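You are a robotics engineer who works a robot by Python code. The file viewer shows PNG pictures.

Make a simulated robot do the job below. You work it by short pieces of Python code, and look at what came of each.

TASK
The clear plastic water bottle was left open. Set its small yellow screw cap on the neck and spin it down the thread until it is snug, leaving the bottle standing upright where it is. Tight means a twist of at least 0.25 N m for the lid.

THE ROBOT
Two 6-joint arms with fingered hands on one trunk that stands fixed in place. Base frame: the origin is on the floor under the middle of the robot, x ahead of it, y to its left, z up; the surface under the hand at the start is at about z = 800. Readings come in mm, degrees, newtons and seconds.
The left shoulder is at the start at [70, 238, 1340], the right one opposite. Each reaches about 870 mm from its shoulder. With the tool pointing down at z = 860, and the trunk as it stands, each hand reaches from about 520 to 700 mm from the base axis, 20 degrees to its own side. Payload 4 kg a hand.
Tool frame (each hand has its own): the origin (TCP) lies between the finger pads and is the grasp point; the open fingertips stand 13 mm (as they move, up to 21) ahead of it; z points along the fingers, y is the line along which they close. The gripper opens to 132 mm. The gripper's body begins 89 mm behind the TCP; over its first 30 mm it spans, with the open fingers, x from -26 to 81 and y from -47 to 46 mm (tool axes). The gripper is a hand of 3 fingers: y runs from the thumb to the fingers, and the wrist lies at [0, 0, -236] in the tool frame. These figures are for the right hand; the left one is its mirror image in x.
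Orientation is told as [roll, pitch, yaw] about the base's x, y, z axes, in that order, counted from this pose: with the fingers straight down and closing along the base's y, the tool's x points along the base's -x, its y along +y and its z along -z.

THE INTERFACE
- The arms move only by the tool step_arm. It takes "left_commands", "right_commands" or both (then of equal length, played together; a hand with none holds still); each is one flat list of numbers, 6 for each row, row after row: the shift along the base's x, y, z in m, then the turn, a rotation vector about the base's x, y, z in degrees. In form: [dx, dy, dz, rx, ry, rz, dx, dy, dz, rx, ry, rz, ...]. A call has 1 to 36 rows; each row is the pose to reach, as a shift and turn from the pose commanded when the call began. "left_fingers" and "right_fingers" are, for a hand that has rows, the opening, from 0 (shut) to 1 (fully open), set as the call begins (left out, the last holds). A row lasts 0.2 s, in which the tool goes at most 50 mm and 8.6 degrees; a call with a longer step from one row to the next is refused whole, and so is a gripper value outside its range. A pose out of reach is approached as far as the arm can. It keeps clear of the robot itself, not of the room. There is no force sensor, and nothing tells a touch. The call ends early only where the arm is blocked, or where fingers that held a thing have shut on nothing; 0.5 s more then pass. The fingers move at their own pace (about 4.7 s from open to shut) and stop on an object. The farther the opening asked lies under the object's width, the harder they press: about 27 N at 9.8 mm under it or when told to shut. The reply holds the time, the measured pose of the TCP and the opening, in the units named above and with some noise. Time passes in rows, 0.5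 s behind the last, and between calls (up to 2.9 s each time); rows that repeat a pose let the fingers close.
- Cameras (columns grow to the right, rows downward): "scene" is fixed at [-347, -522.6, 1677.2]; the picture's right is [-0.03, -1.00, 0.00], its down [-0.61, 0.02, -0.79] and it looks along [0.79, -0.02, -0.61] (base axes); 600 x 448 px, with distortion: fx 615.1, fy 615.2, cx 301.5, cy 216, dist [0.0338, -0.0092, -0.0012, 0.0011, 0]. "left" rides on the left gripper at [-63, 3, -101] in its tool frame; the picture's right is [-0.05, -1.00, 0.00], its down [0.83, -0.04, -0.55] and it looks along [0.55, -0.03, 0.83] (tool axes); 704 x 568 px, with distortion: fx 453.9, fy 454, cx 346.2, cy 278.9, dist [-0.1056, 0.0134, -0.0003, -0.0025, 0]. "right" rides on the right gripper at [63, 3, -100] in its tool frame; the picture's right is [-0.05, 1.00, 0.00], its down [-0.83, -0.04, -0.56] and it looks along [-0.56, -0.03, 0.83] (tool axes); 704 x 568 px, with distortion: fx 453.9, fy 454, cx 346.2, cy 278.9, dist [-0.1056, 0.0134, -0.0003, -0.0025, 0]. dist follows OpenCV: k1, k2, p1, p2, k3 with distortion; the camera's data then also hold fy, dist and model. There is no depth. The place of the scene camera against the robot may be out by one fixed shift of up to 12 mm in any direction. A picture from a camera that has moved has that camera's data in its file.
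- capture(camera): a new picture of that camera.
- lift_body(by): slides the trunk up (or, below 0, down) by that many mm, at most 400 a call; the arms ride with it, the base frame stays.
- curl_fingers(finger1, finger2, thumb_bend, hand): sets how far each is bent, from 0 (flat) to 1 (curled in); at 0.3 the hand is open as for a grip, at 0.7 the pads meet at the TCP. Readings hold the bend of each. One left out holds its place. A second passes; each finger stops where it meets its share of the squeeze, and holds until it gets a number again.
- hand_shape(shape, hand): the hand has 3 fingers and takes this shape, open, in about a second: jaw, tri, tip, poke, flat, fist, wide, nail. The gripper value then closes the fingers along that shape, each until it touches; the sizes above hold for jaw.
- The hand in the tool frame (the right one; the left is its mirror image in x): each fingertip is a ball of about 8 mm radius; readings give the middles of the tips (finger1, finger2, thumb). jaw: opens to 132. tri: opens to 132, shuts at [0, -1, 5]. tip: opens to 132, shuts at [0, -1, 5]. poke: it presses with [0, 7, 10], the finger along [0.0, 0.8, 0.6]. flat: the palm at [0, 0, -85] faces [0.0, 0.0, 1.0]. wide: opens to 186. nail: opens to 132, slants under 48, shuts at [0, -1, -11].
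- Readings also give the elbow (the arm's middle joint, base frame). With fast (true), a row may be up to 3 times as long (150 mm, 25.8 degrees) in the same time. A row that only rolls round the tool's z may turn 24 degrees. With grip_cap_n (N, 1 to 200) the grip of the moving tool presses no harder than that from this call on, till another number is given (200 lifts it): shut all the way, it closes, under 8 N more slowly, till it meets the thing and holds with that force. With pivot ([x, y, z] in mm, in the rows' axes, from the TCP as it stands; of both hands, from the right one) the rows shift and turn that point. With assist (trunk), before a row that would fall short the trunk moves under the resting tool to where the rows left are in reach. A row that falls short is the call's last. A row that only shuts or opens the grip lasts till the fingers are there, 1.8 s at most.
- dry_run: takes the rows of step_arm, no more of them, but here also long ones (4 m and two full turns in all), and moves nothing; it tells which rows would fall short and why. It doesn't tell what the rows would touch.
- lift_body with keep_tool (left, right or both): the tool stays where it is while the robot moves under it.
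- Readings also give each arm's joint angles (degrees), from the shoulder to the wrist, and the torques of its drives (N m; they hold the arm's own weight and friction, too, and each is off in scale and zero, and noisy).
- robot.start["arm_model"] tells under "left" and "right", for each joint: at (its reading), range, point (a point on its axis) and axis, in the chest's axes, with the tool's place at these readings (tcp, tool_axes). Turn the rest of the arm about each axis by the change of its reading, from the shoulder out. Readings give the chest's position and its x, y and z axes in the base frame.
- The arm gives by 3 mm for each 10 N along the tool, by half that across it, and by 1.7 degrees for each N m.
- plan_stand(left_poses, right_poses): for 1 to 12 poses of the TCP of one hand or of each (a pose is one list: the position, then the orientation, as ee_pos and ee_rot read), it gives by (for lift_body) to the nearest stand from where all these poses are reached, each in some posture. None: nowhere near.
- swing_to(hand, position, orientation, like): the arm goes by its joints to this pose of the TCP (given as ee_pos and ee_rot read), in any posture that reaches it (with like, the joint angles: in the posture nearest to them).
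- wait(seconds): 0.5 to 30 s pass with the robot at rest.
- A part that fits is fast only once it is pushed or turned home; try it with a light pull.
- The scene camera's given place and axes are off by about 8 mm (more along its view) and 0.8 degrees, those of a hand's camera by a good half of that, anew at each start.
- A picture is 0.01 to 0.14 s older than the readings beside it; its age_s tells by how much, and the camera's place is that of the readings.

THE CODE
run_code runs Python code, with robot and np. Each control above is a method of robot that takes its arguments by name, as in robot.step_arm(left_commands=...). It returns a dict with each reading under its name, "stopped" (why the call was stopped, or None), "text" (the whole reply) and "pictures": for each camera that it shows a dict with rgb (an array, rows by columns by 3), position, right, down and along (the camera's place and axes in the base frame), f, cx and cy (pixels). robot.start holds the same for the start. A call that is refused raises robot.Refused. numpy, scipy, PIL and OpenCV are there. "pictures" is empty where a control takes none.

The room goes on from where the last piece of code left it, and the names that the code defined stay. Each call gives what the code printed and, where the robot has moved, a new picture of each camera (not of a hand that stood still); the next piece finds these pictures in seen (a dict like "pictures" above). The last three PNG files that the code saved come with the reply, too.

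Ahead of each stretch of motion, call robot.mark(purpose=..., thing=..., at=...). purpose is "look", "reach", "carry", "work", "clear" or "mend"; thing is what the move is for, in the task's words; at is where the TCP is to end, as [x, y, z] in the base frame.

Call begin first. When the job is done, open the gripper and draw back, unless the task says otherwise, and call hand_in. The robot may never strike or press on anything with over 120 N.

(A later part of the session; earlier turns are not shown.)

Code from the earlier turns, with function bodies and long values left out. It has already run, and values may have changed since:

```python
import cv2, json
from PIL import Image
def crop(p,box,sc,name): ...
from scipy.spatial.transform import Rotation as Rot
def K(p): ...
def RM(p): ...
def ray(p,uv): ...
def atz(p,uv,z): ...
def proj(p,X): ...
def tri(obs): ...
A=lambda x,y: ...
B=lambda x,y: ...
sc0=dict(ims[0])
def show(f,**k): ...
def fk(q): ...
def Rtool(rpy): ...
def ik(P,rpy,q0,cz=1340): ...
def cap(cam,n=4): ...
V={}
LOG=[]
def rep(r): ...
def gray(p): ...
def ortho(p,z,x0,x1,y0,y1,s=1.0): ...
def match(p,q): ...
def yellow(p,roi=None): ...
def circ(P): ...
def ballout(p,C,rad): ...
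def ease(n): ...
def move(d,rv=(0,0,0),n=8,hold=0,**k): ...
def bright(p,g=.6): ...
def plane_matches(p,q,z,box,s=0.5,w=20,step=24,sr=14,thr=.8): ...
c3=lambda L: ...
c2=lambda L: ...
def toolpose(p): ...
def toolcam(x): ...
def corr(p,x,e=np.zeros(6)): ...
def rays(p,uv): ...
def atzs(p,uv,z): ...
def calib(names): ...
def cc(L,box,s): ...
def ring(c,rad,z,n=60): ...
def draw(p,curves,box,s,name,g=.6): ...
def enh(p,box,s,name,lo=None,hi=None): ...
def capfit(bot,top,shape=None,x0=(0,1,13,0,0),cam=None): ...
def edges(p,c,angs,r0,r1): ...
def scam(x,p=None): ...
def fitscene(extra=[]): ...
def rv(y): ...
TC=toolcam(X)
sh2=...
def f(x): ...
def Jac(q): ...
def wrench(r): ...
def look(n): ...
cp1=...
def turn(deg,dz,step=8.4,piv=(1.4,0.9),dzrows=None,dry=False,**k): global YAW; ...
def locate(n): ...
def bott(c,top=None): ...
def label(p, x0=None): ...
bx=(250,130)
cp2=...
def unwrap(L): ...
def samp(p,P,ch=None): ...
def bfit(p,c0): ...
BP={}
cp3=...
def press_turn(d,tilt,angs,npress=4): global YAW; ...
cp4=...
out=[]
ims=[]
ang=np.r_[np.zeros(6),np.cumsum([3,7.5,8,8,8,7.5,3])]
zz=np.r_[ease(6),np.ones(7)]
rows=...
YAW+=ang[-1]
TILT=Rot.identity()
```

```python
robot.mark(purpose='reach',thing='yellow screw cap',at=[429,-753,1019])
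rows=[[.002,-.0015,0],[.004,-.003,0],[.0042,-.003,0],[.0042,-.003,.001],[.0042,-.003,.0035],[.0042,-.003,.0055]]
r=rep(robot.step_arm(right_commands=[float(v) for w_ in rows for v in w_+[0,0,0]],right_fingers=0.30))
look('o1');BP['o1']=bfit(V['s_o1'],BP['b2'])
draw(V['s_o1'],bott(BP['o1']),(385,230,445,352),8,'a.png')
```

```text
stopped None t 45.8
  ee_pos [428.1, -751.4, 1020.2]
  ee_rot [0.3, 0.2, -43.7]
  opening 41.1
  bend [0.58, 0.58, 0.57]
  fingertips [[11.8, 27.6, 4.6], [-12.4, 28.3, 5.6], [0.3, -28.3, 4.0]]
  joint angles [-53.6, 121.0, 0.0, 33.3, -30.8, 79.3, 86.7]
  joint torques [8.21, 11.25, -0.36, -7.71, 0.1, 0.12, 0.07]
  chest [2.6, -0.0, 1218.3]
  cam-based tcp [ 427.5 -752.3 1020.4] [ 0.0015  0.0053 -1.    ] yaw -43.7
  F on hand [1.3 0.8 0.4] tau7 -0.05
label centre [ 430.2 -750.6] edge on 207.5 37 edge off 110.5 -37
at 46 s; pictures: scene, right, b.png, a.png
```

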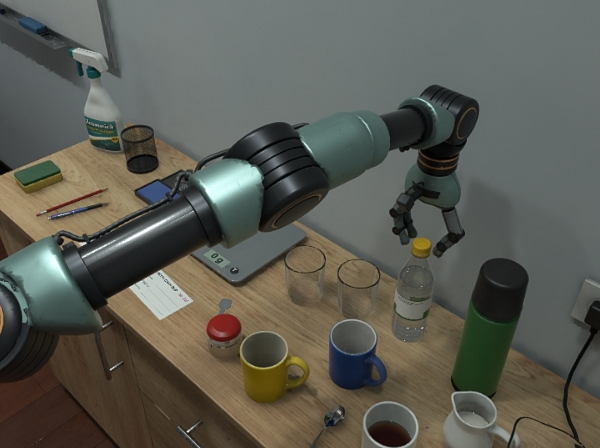

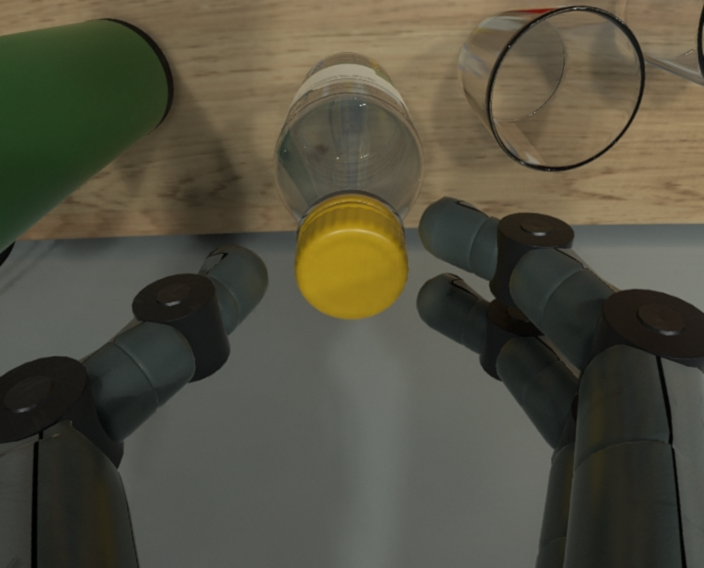

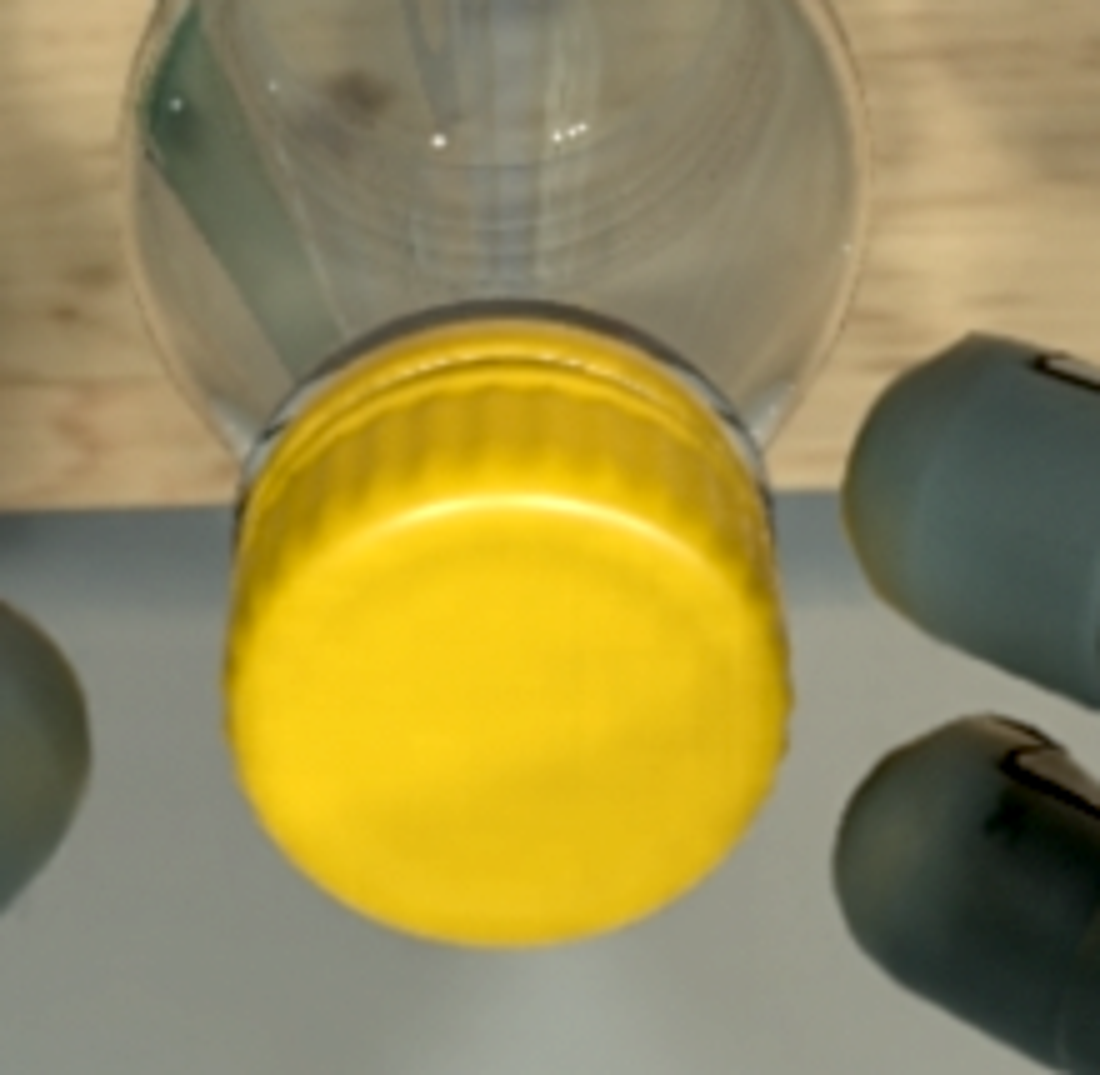

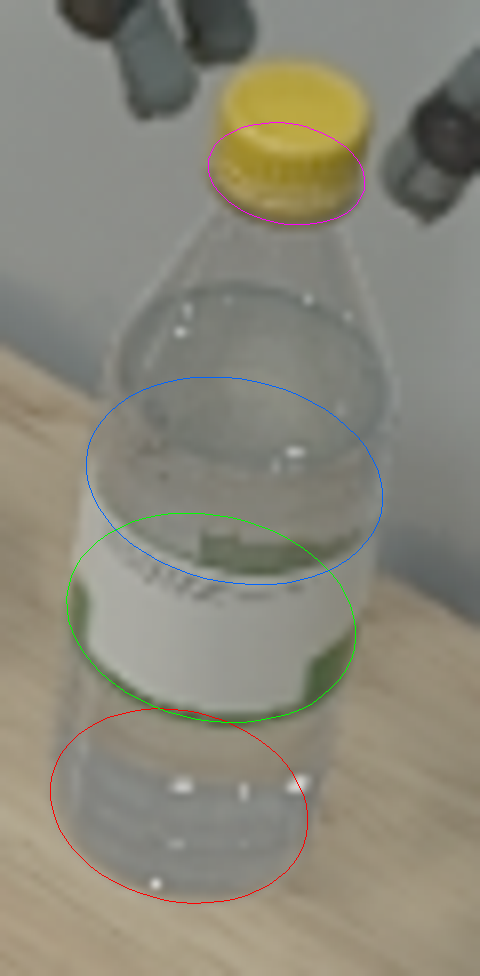

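```python
cp5=capfit(cc([(505,363),(430,372),(350,403),(290,447),(250,505),(580,373),(660,405),(720,452),(760,510)],bx,5),cc([(224,700),(248,790),(300,865),(400,930),(508,948),(610,932),(700,880),(765,790),(792,700)],bx,5),sh2[2:4])
q=r['right_joint angles'];p0=fk(q)[0]+[3.4,-.9,1218.3]
for d_,t_ in(([0,0,0],[0,0]),([-2,-5,-32],[.3,.7])):
    e=(Rot.from_rotvec(np.radians(t_+[0]))*Rot.from_euler('xyz',r['right_ee_rot'],degrees=True)).as_euler('xyz',degrees=True)
    print(ik(p0+d_,e,q,1218.3)[0].round(1))
```

```text
[ 0.58  1.58 15.58 -0.85  0.53] sd [0.43 0.18 0.48 2.59 1.43] rms 0.284
[-54.5 121.3   0.   32.4 -30.1  79.8  86.5]
[-63.7 121.8   0.   27.8 -22.8  78.8  83.4]
at 46 s; pictures: none, as the robot has not moved
```

```python
r=rep(robot.step_arm(right_commands=[.0014,-.0008,-.0016,0,0,0]*4,right_fingers=0.0))
look('g2');BP['g2']=bfit(V['s_g2'],BP['o1'])
draw(V['s_g2'],bott(BP['g2']),(385,230,445,352),8,'a.png')
```

```text
stopped None t 47.0
  ee_pos [429.6, -752.7, 1019.3]
  ee_rot [0.3, 0.2, -43.6]
  opening 27.3
  bend [0.63, 0.63, 0.61]
  fingertips [[11.6, 19.9, 4.8], [-11.7, 20.1, 4.7], [0.3, -20.8, 2.9]]
  joint angles [-54.8, 121.3, 0.0, 32.4, -29.7, 79.4, 86.3]
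  joint torques [8.8, 10.51, -0.1, -7.46, -0.01, -0.11, 0.15]
  chest [2.8, -0.0, 1218.3]
  cam-based tcp [ 429.  -751.6 1019. ] [-0.0009  0.007  -1.    ] yaw -43.73
  F on hand [1.1 1.6 1.2] tau7 0.03
label centre [ 430.1 -750.7] edge on 207.0 37 edge off 110.5 -38
at 47 s; pictures: scene, right, b.png, a.png
```

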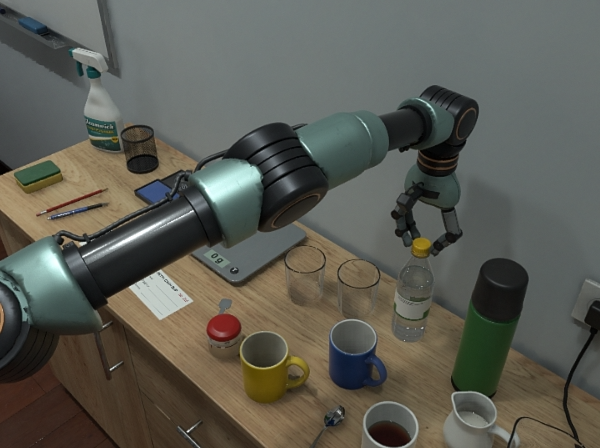

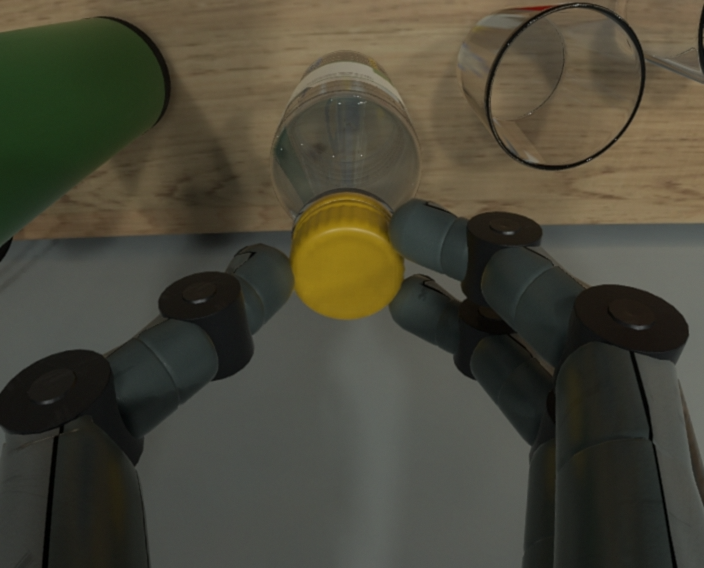

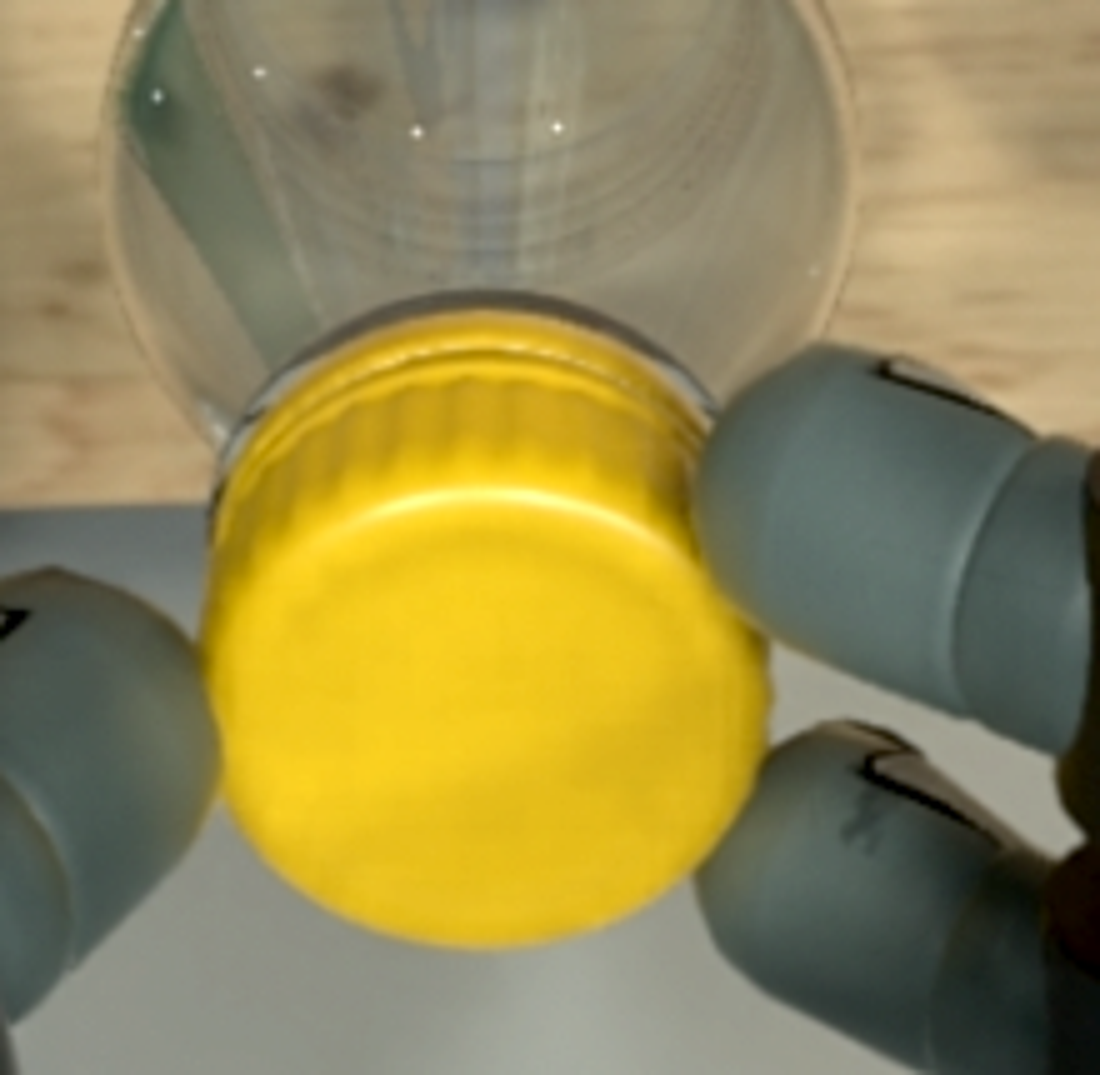

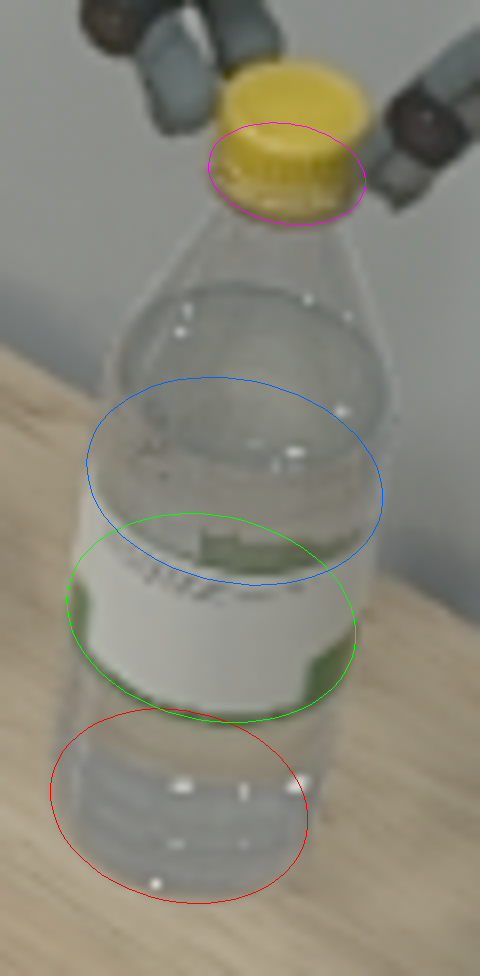

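```python
d=show(robot.dry_run,right_commands=[-.0045,-.004,-.031,.4,.7,0, -.0045,-.004,-.031,.4,.7,-12])
if 'every row' in d['text']:
    robot.mark(purpose='work',thing='yellow screw cap',at=[428,-752,1015])
    r=press_turn([-4.5,-4.0,-30],(.4,.7),[-2,-6,-10,-14],npress=9);TILT=Rot.from_rotvec(np.radians([.4,.7,0]))*TILT
    look('q1');print(YAW);BP['q1']=bfit(V['s_q1'],BP['g2'])
    draw(V['s_q1'],bott(BP['q1']),(385,230,445,352),8,'a.png')
```

```text
every row is in reach
right fingertips at the last pose, as now bent (base frame): [[435.0, -737.0, 983.0], [449.0, -757.0, 982.0], [408.0, -770.0, 984.0]]
stopped None t 50.0
  ee_pos [426.8, -754.4, 1010.9]
  ee_rot [0.3, -0.5, -56.7]
  opening 29.5
  bend [0.65, 0.65, 0.61]
  fingertips [[12.2, 18.6, 2.5], [-12.4, 18.0, 3.0], [0.0, -19.8, 2.7]]
  joint angles [-61.0, 121.8, 0.0, 28.0, -24.5, 79.1, 97.0]
  joint torques [-3.32, -2.37, -0.19, 7.04, -0.03, 0.6, 0.49]
  chest [-1.0, 5.8, 1218.8]
  cam-based tcp [ 427.8 -755.  1009.8] [ 0.0081 -0.0048 -1.    ] yaw -56.9
  F on hand [ 3.3 -1.5 43.4] tau7 0.37
-57.50000000000003
label centre [ 428.6 -752.3] edge on 199.0 45 edge off 103.5 -28
at 50 s; pictures: scene, right, left, b.png, a.png
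```

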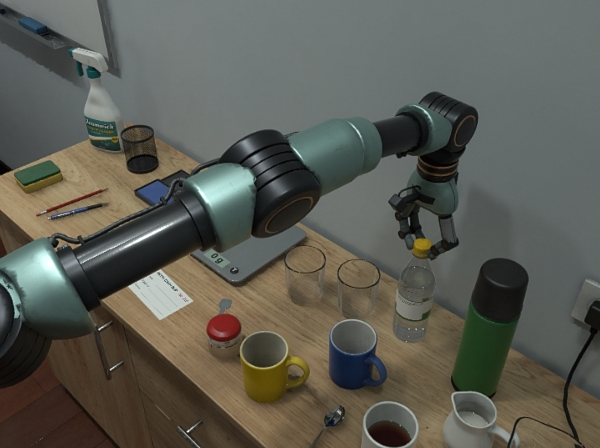

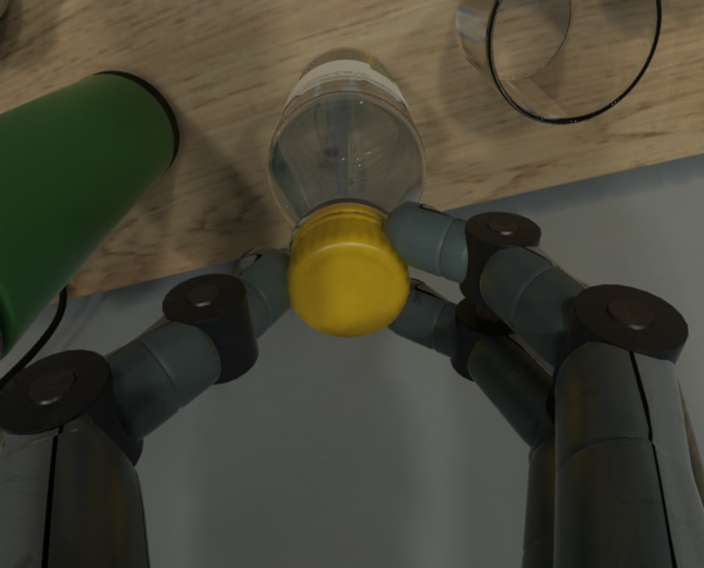

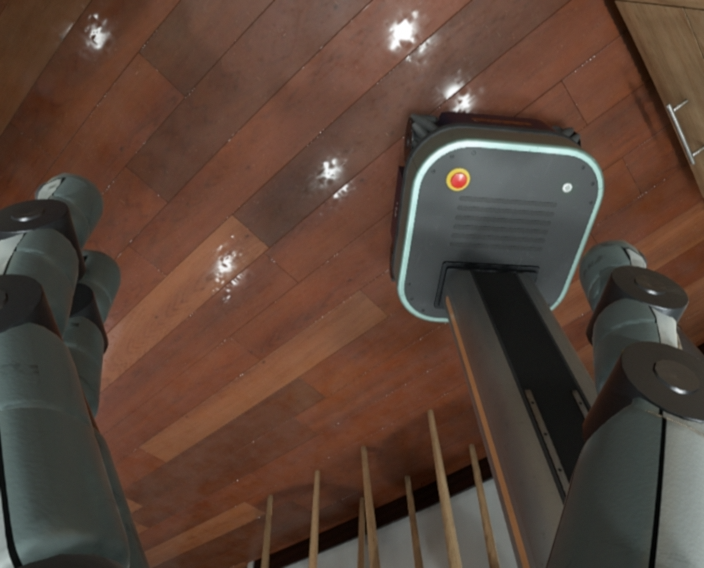

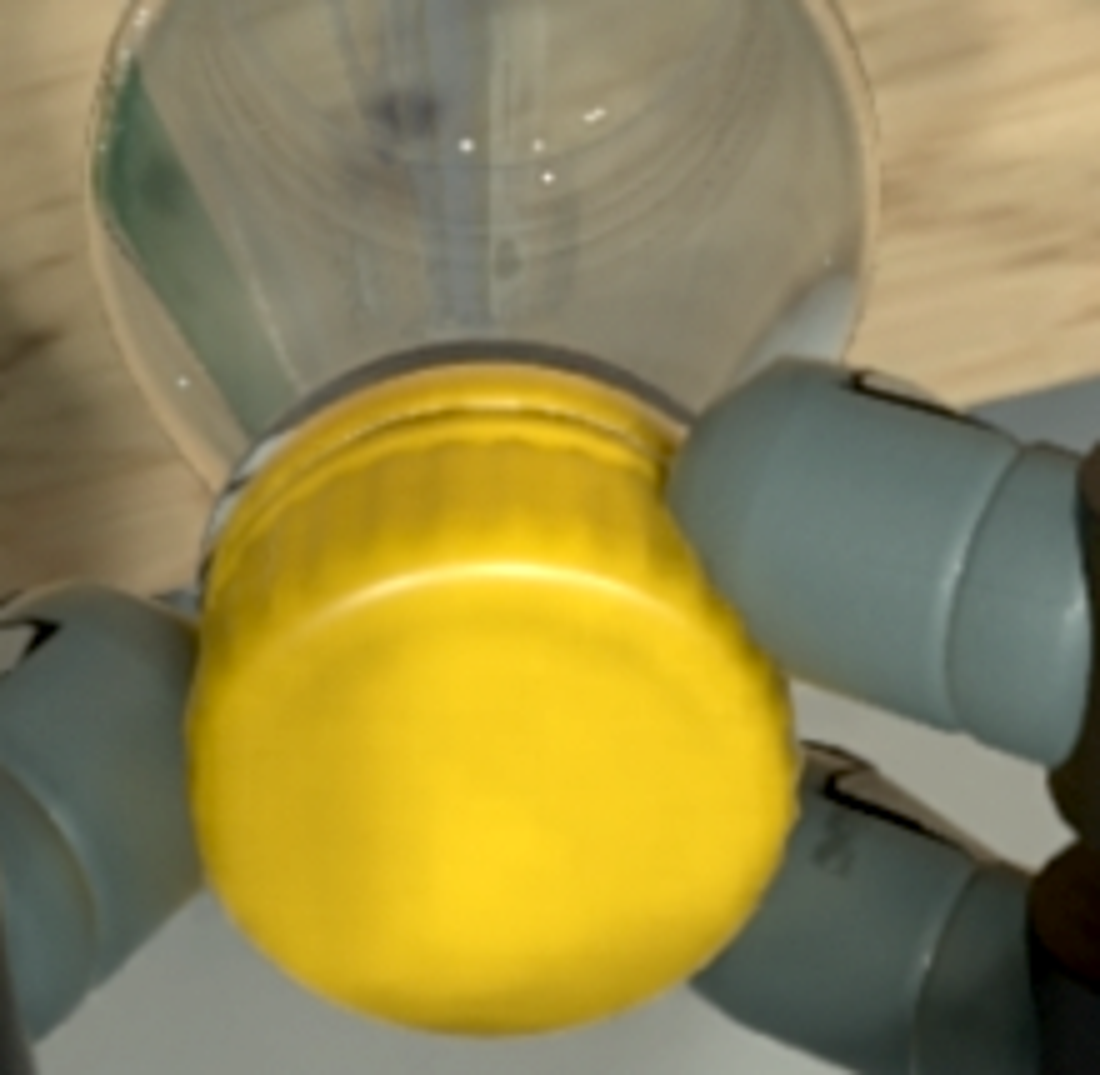

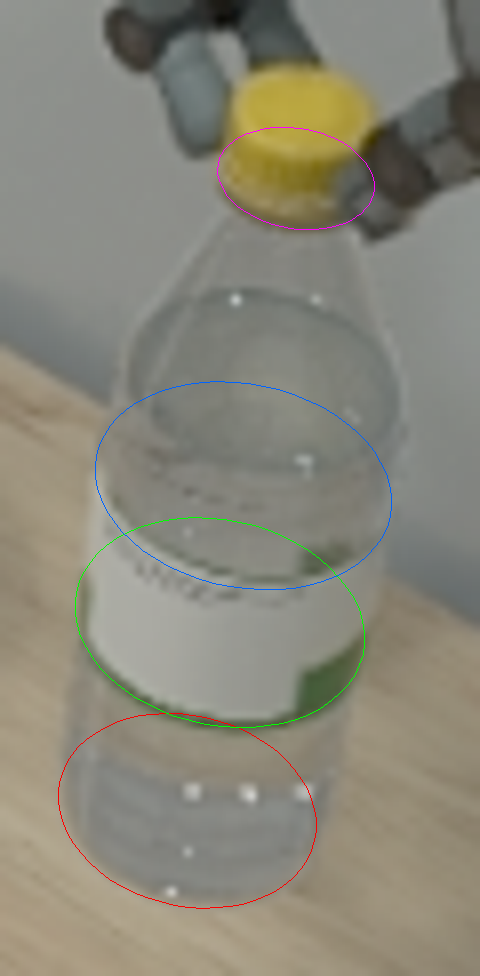

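```python
cpg=capfit(cc([(485,353),(410,362),(330,393),(270,437),(228,497),(560,363),(640,395),(690,432)],bx,5),cc([(228,790),(280,862),(380,930),(485,948),(590,932),(680,885),(750,780),(773,690)],bx,5),sh2[2:4])
cpq=capfit(cc([(490,412),(405,422),(325,454),(262,498),(215,562),(570,422),(640,451),(668,470)],bx,5),cc([(186,750),(208,885),(290,977),(385,1023),(492,1038),(595,1022),(685,982),(778,860),(798,750)],bx,5),sh2[2:4])
cp44=capfit(cc([(535,406),(448,416),(368,448),(305,492),(256,557),(613,416),(683,445),(722,474)],bx,5),cc([(222,760),(246,888),(330,978),(425,1024),(532,1040),(637,1024),(725,984),(820,860),(840,750)],bx,5),sh2[2:4])
def ribs(L,name):
    out=[]
    for n,c in L:
        a=np.radians(np.arange(-70,40,.125));h=np.arange(-8,15,.15)
        Aa,H=np.meshgrid(a,h);uv=proj(TC,np.c_[c[0]+14.9*np.cos(Aa.ravel()),c[1]+14.9*np.sin(Aa.ravel()),c[2]-H.ravel()]).reshape(Aa.shape+(2,)).astype(np.float32)
        g=cv2.remap(V[n]['rgb'].astype(np.float32)@np.array([.3,.6,.1],np.float32),uv[...,0],uv[...,1],cv2.INTER_CUBIC)
        g=np.log(g);g2=g-cv2.blur(g,(96,1));out.append(np.clip(128+g2*1500,0,255).astype(np.uint8));out.append(np.zeros((4,len(a)),np.uint8))
    Image.fromarray(np.vstack(out)).save(name)
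ribs((('p3b',cp4),('p4',cp44),('o1',cp5),('g2',cpg),('q1',cpq)),'a.png')
print([(l['t'],l['right_joint torques'][6]) for l in LOG])
```

```text
[ 0.96  0.16 14.74  5.52  3.52] sd [0.36 0.22 0.46 4.66 1.95] rms 0.275
[2.03 0.38 6.1  0.05 2.32] sd [0.31 0.13 0.32 1.64 0.92] rms 0.163
[2.55 2.61 5.27 0.69 0.95] sd [0.25 0.11 0.26 1.46 0.79] rms 0.139
[(2.0, 0.19), (5.8, 0.14), (7.6, 0.19), (9.3, 0.09), (16.0, 0.08), (17.7, 0.14), (19.3, 0.04), (24.9, 0.22), (28.3, 0.28), (32.9, 0.19), (35.6, 0.29), (37.0, 0.35), (38.9, 0.51), (41.1, 0.43), (44.1, 0.16), (45.8, 0.07), (47.0, 0.15), (50.0, 0.49)]
at 50 s; pictures: a.png
```

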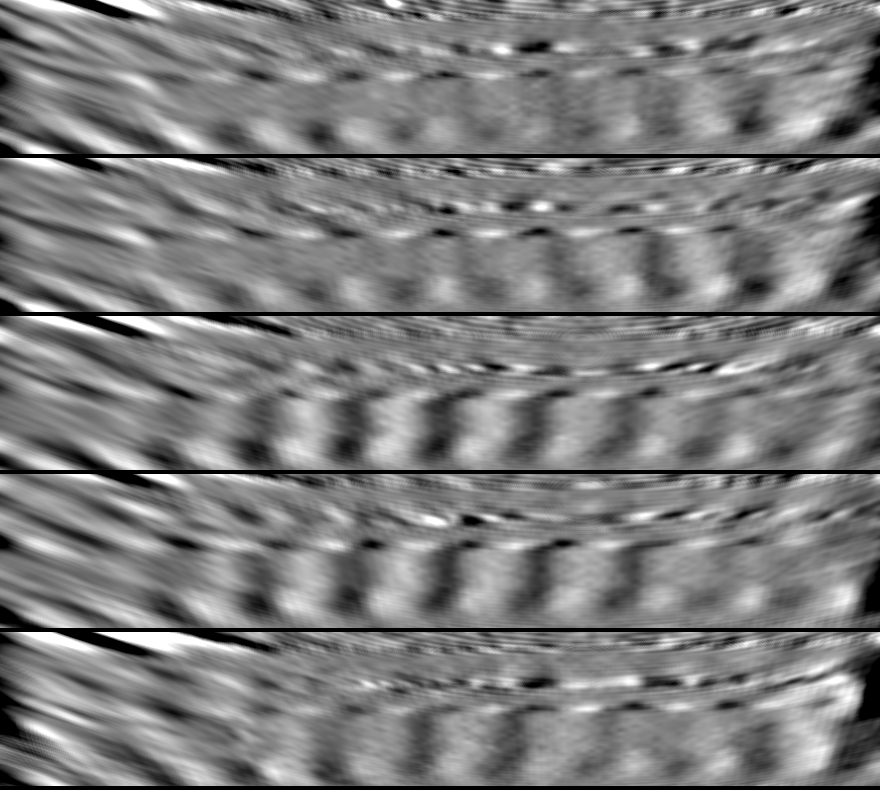

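```python
r=press_turn([0,0,0],(0,0),[-3,-7,-10],npress=0)
look('q2');print(YAW);BP['q2']=bfit(V['s_q2'],BP['q1'])
draw(V['s_q2'],bott(BP['q2']),(385,230,445,352),8,'a.png')
ribs((('q1',cpq),('q2',cpq)),'c.png')
```

```text
stopped None t 51.1
  ee_pos [425.8, -753.9, 1009.8]
  ee_rot [0.0, -0.3, -66.8]
  opening 29.9
  bend [0.65, 0.65, 0.61]
  fingertips [[12.2, 18.6, 2.5], [-11.2, 17.1, 3.1], [0.0, -19.8, 2.7]]
  joint angles [-61.2, 121.9, 0.0, 27.9, -24.6, 79.4, 107.1]
  joint torques [-2.44, -0.43, -0.18, 6.56, 0.27, -0.19, 0.4]
  chest [-1.3, 5.2, 1218.8]
  cam-based tcp [ 426.7 -753.  1009.6] [-0.0007 -0.0029 -1.    ] yaw -66.92
  F on hand [ 0.  -0.2 42.8] tau7 0.28
-67.50000000000003
label centre [ 426.6 -751.3] edge on 188.0 45 edge off 97.0 -16
at 51 s; pictures: scene, right, b.png, a.png, c.png
```

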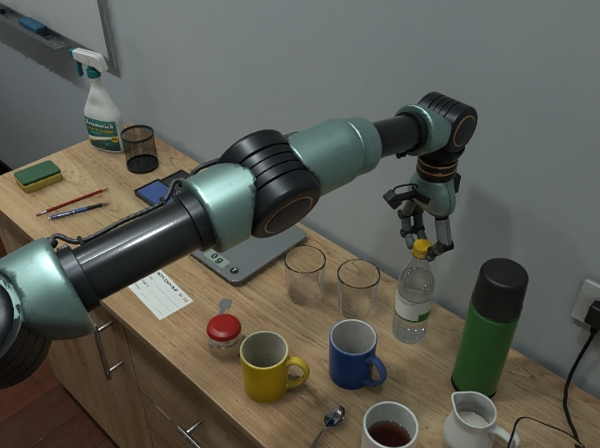

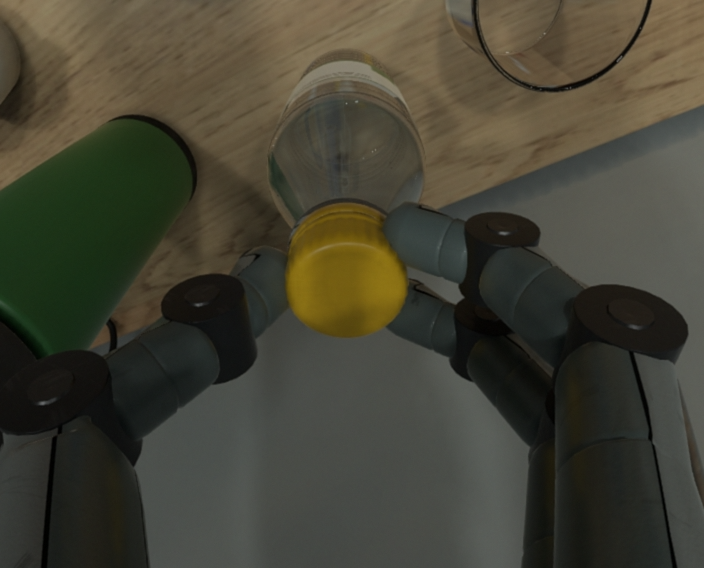

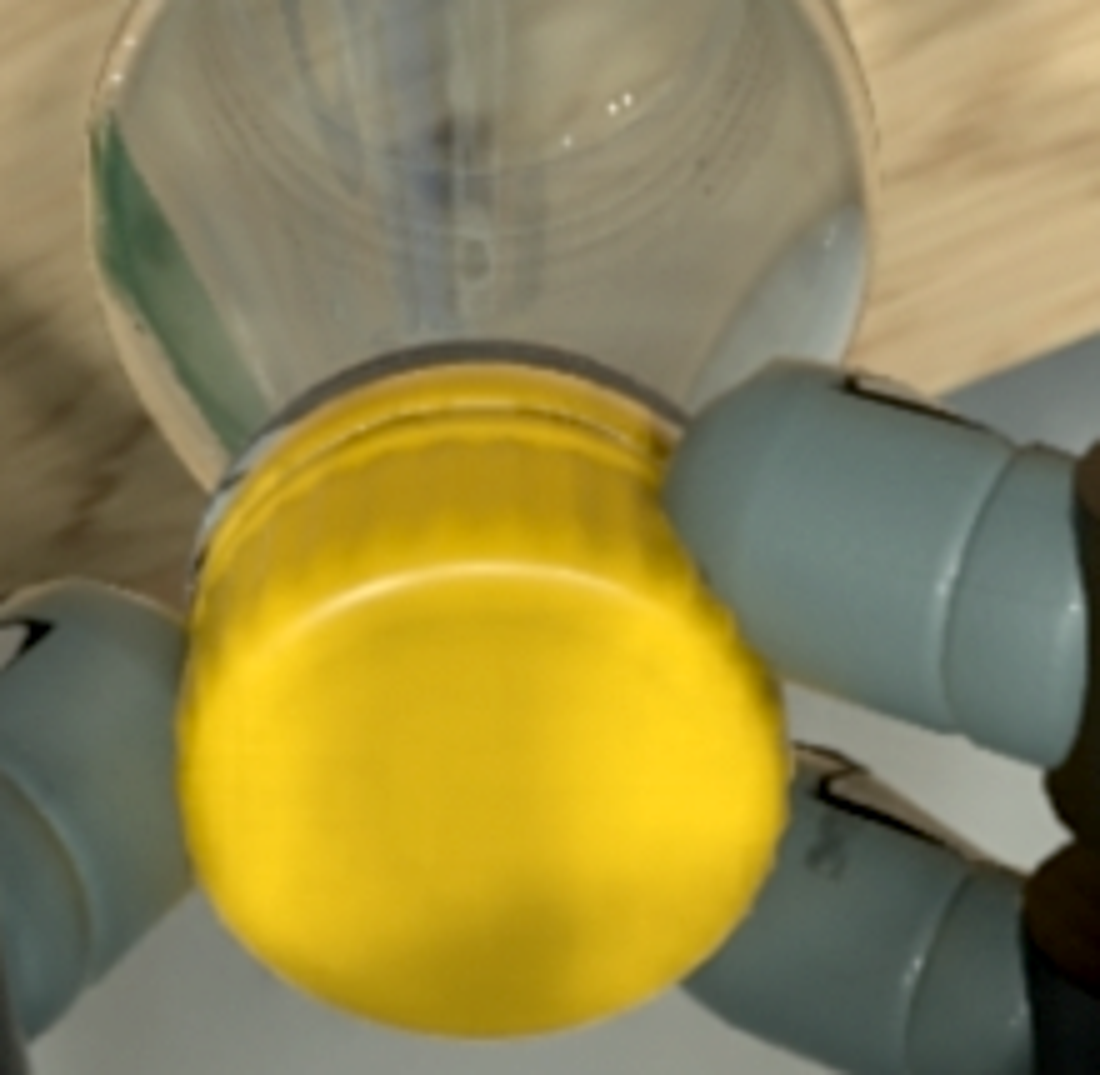

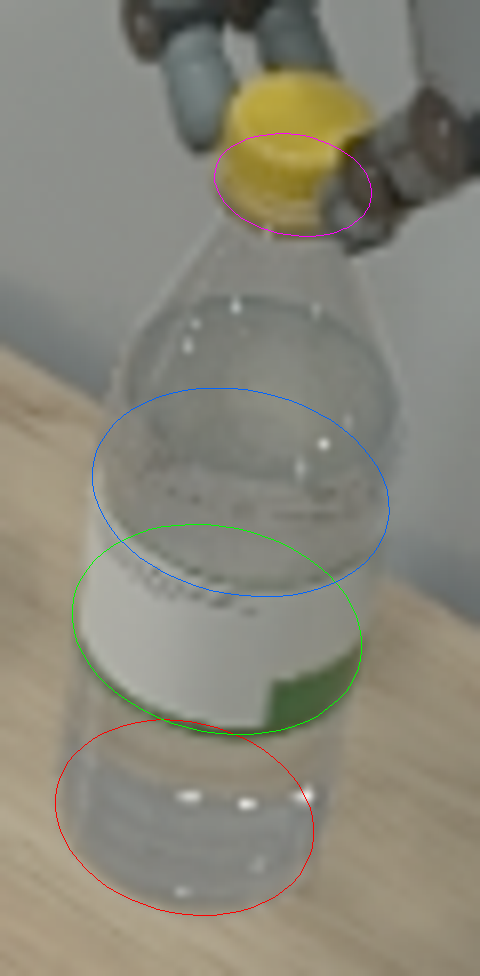

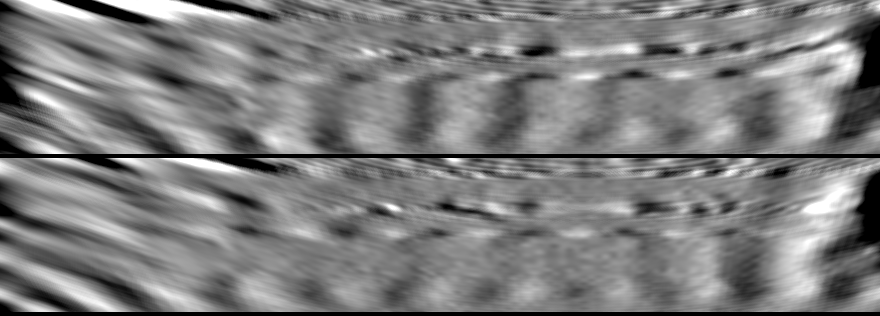

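```python
robot.mark(purpose='clear',thing='yellow screw cap',at=[420,-640,1110])
r=move([3.0,3.3,24.5],(-.4,-.6,0),n=5)
look('u');BP['u']=bfit(V['s_u'],BP['q2'])
draw(V['s_u'],bott(BP['u']),(385,230,445,352),8,'a.png')
```

```text
stopped None t 53.2
  ee_pos [426.1, -754.9, 1013.8]
  ee_rot [0.0, 0.2, -67.5]
  opening 26.8
  bend [0.64, 0.65, 0.62]
  fingertips [[12.7, 18.6, 4.7], [-12.2, 18.0, 4.4], [-0.6, -21.1, 2.3]]
  joint angles [-57.3, 121.5, 0.0, 30.5, -27.7, 79.4, 109.0]
  joint torques [7.42, 10.14, -0.5, -6.72, 0.01, -0.21, 0.16]
  chest [2.7, -1.2, 1218.3]
  cam-based tcp [ 429.2 -755.  1015.4] [ 0.0009  0.0024 -1.    ] yaw -67.5
  F on hand [0.6 1.8 4.1] tau7 0.04
label centre [ 428.5 -751.8] edge on 184.0 48 edge off 98.0 -8
at 53 s; pictures: scene, right, left, b.png, a.png
```

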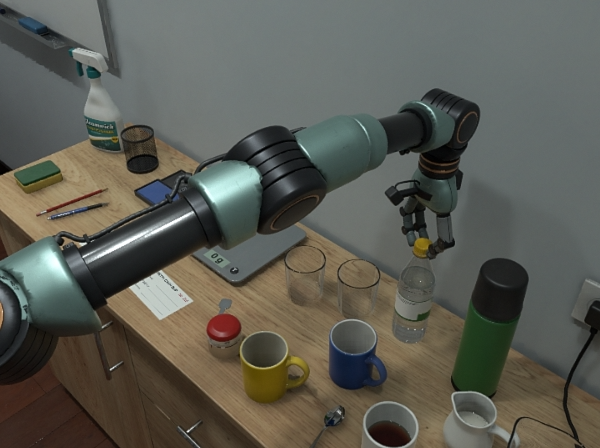

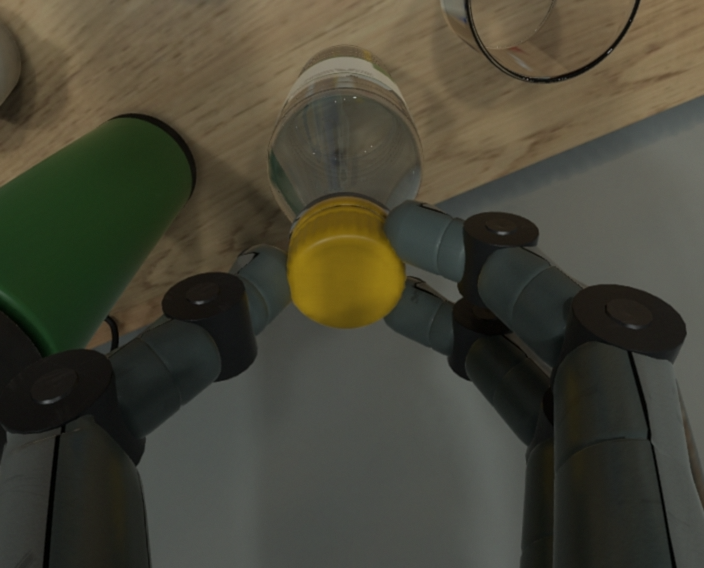

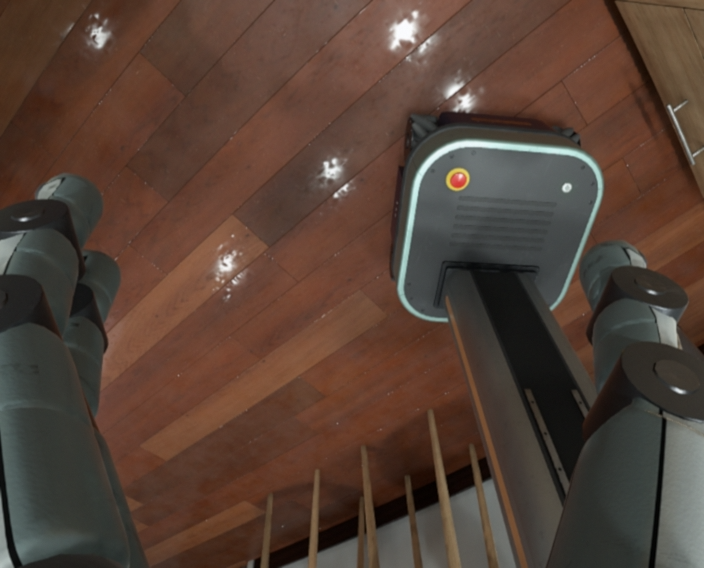

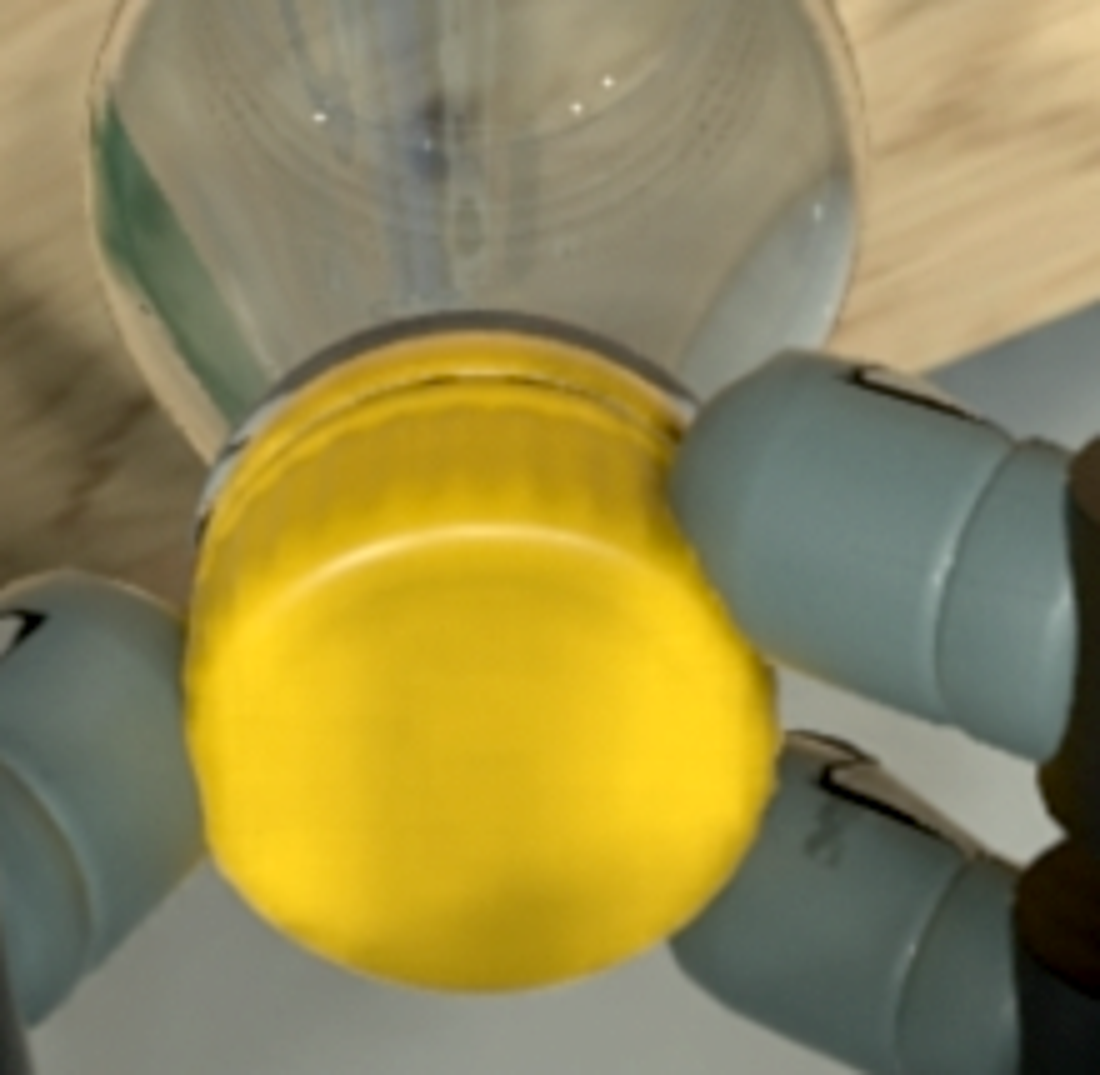

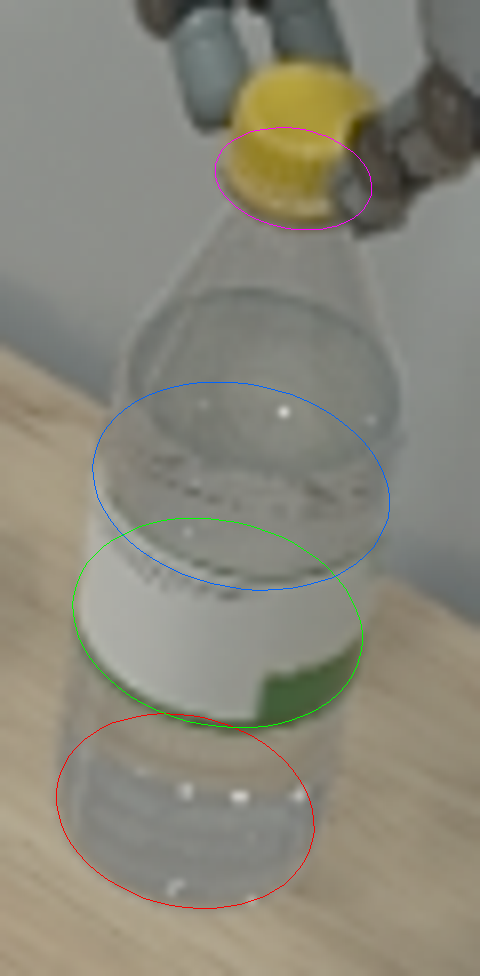

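```python
pts=[[0,0,0],[-.5,.8,.5],[-.8,1.2,1],[-.8,1.2,1.5],[-.8,1.2,4],[-1,1.5,14],[-1,2,30],[-1,8,50],[0,25,70],[1,52,86],[2,85,98],[3,112,105],[3,127,108],[3,131,109]]
rows=[float(v) for p_ in pts for v in np.r_[np.array(p_)/1000,0,0,0]]
d=show(robot.dry_run,right_commands=rows)
if 'every row' in d['text']:
    robot.mark(purpose='clear',thing='yellow screw cap',at=[431,-624,1123])
    r=rep(robot.step_arm(right_commands=rows,right_fingers=0.85))
    fin=cap('scene',8);BP['end']=bfit(fin,BP['u'])
    ims=[]
    for n,p in(('0',sc0),('end',fin)):
        draw(p,bott(BP[n]),(385,230,445,352),8,'a.png');ims.append(np.array(Image.open('a.png')))
    Image.fromarray(np.hstack(ims)).save('a.png')
    df=np.clip(abs(fin['rgb'].astype(int)-sc0['rgb'])*5,0,255).astype(np.uint8);Image.fromarray(df).resize((1200,896)).save('b.png')
```

```text
every row is in reach
right fingertips at the last pose, as now bent (base frame): [[442.0, -606.0, 1118.0], [452.0, -628.0, 1118.0], [411.0, -632.0, 1119.0]]
stopped None t 57.8
  ee_pos [430.1, -622.7, 1123.2]
  ee_rot [-0.1, 0.0, -67.5]
  opening 111.6
  bend [0.36, 0.36, 0.36]
  fingertips [[11.9, 63.7, 5.3], [-12.5, 63.4, 4.8], [-0.1, -64.9, 3.4]]
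  joint angles [-11.1, 118.5, 0.0, 73.8, -59.8, 86.8, 143.3]
  joint torques [6.09, 17.17, -0.32, -4.96, 0.1, 0.12, 0.09]
  chest [2.4, -0.4, 1218.8]
label centre [ 427.5 -750.6] edge on 185.0 49 edge off 104.5 -7
at 58 s; pictures: scene, right, a.png, b.png
```

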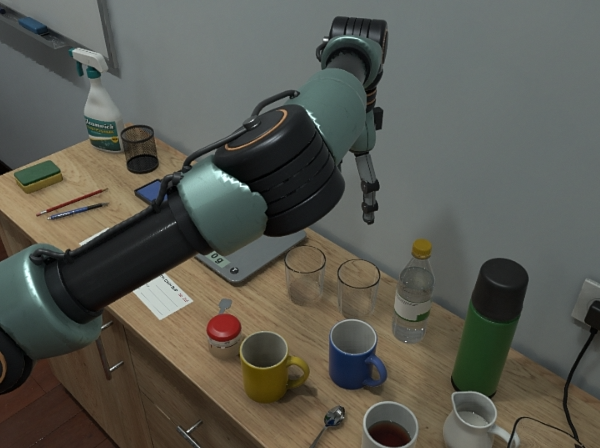

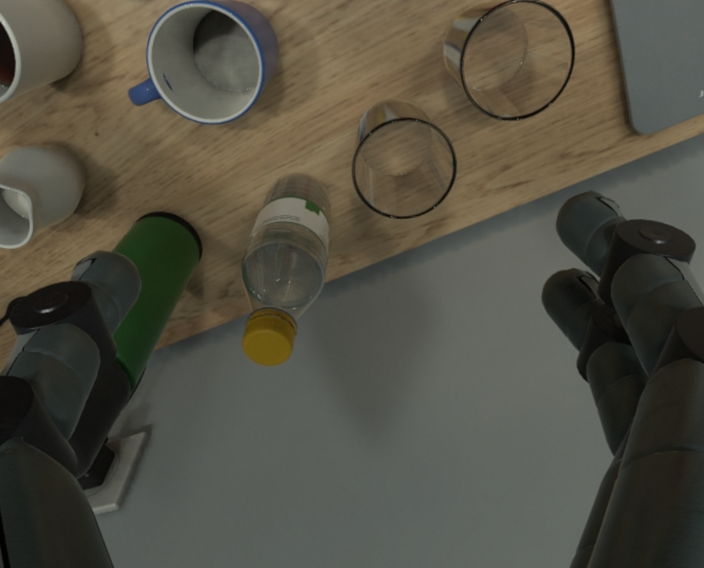

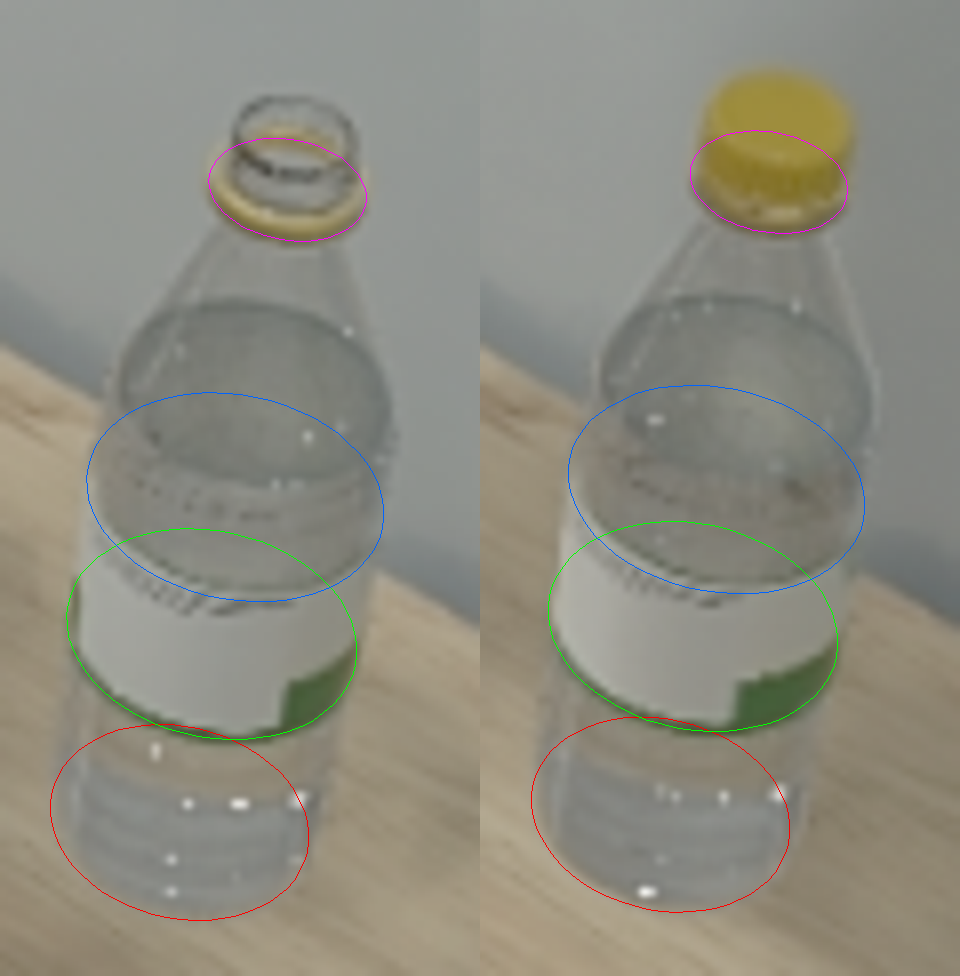

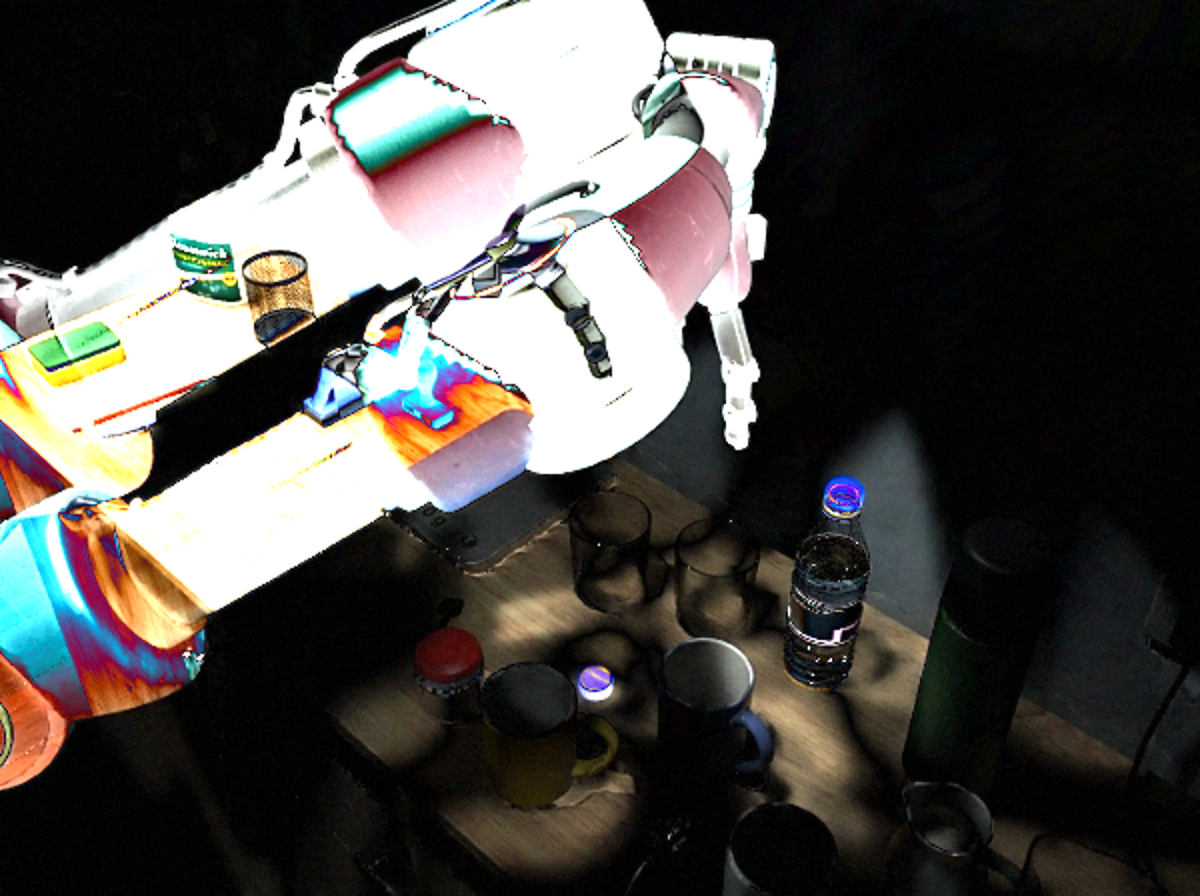

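Request:
hand_in()

```text
Handed in.
```

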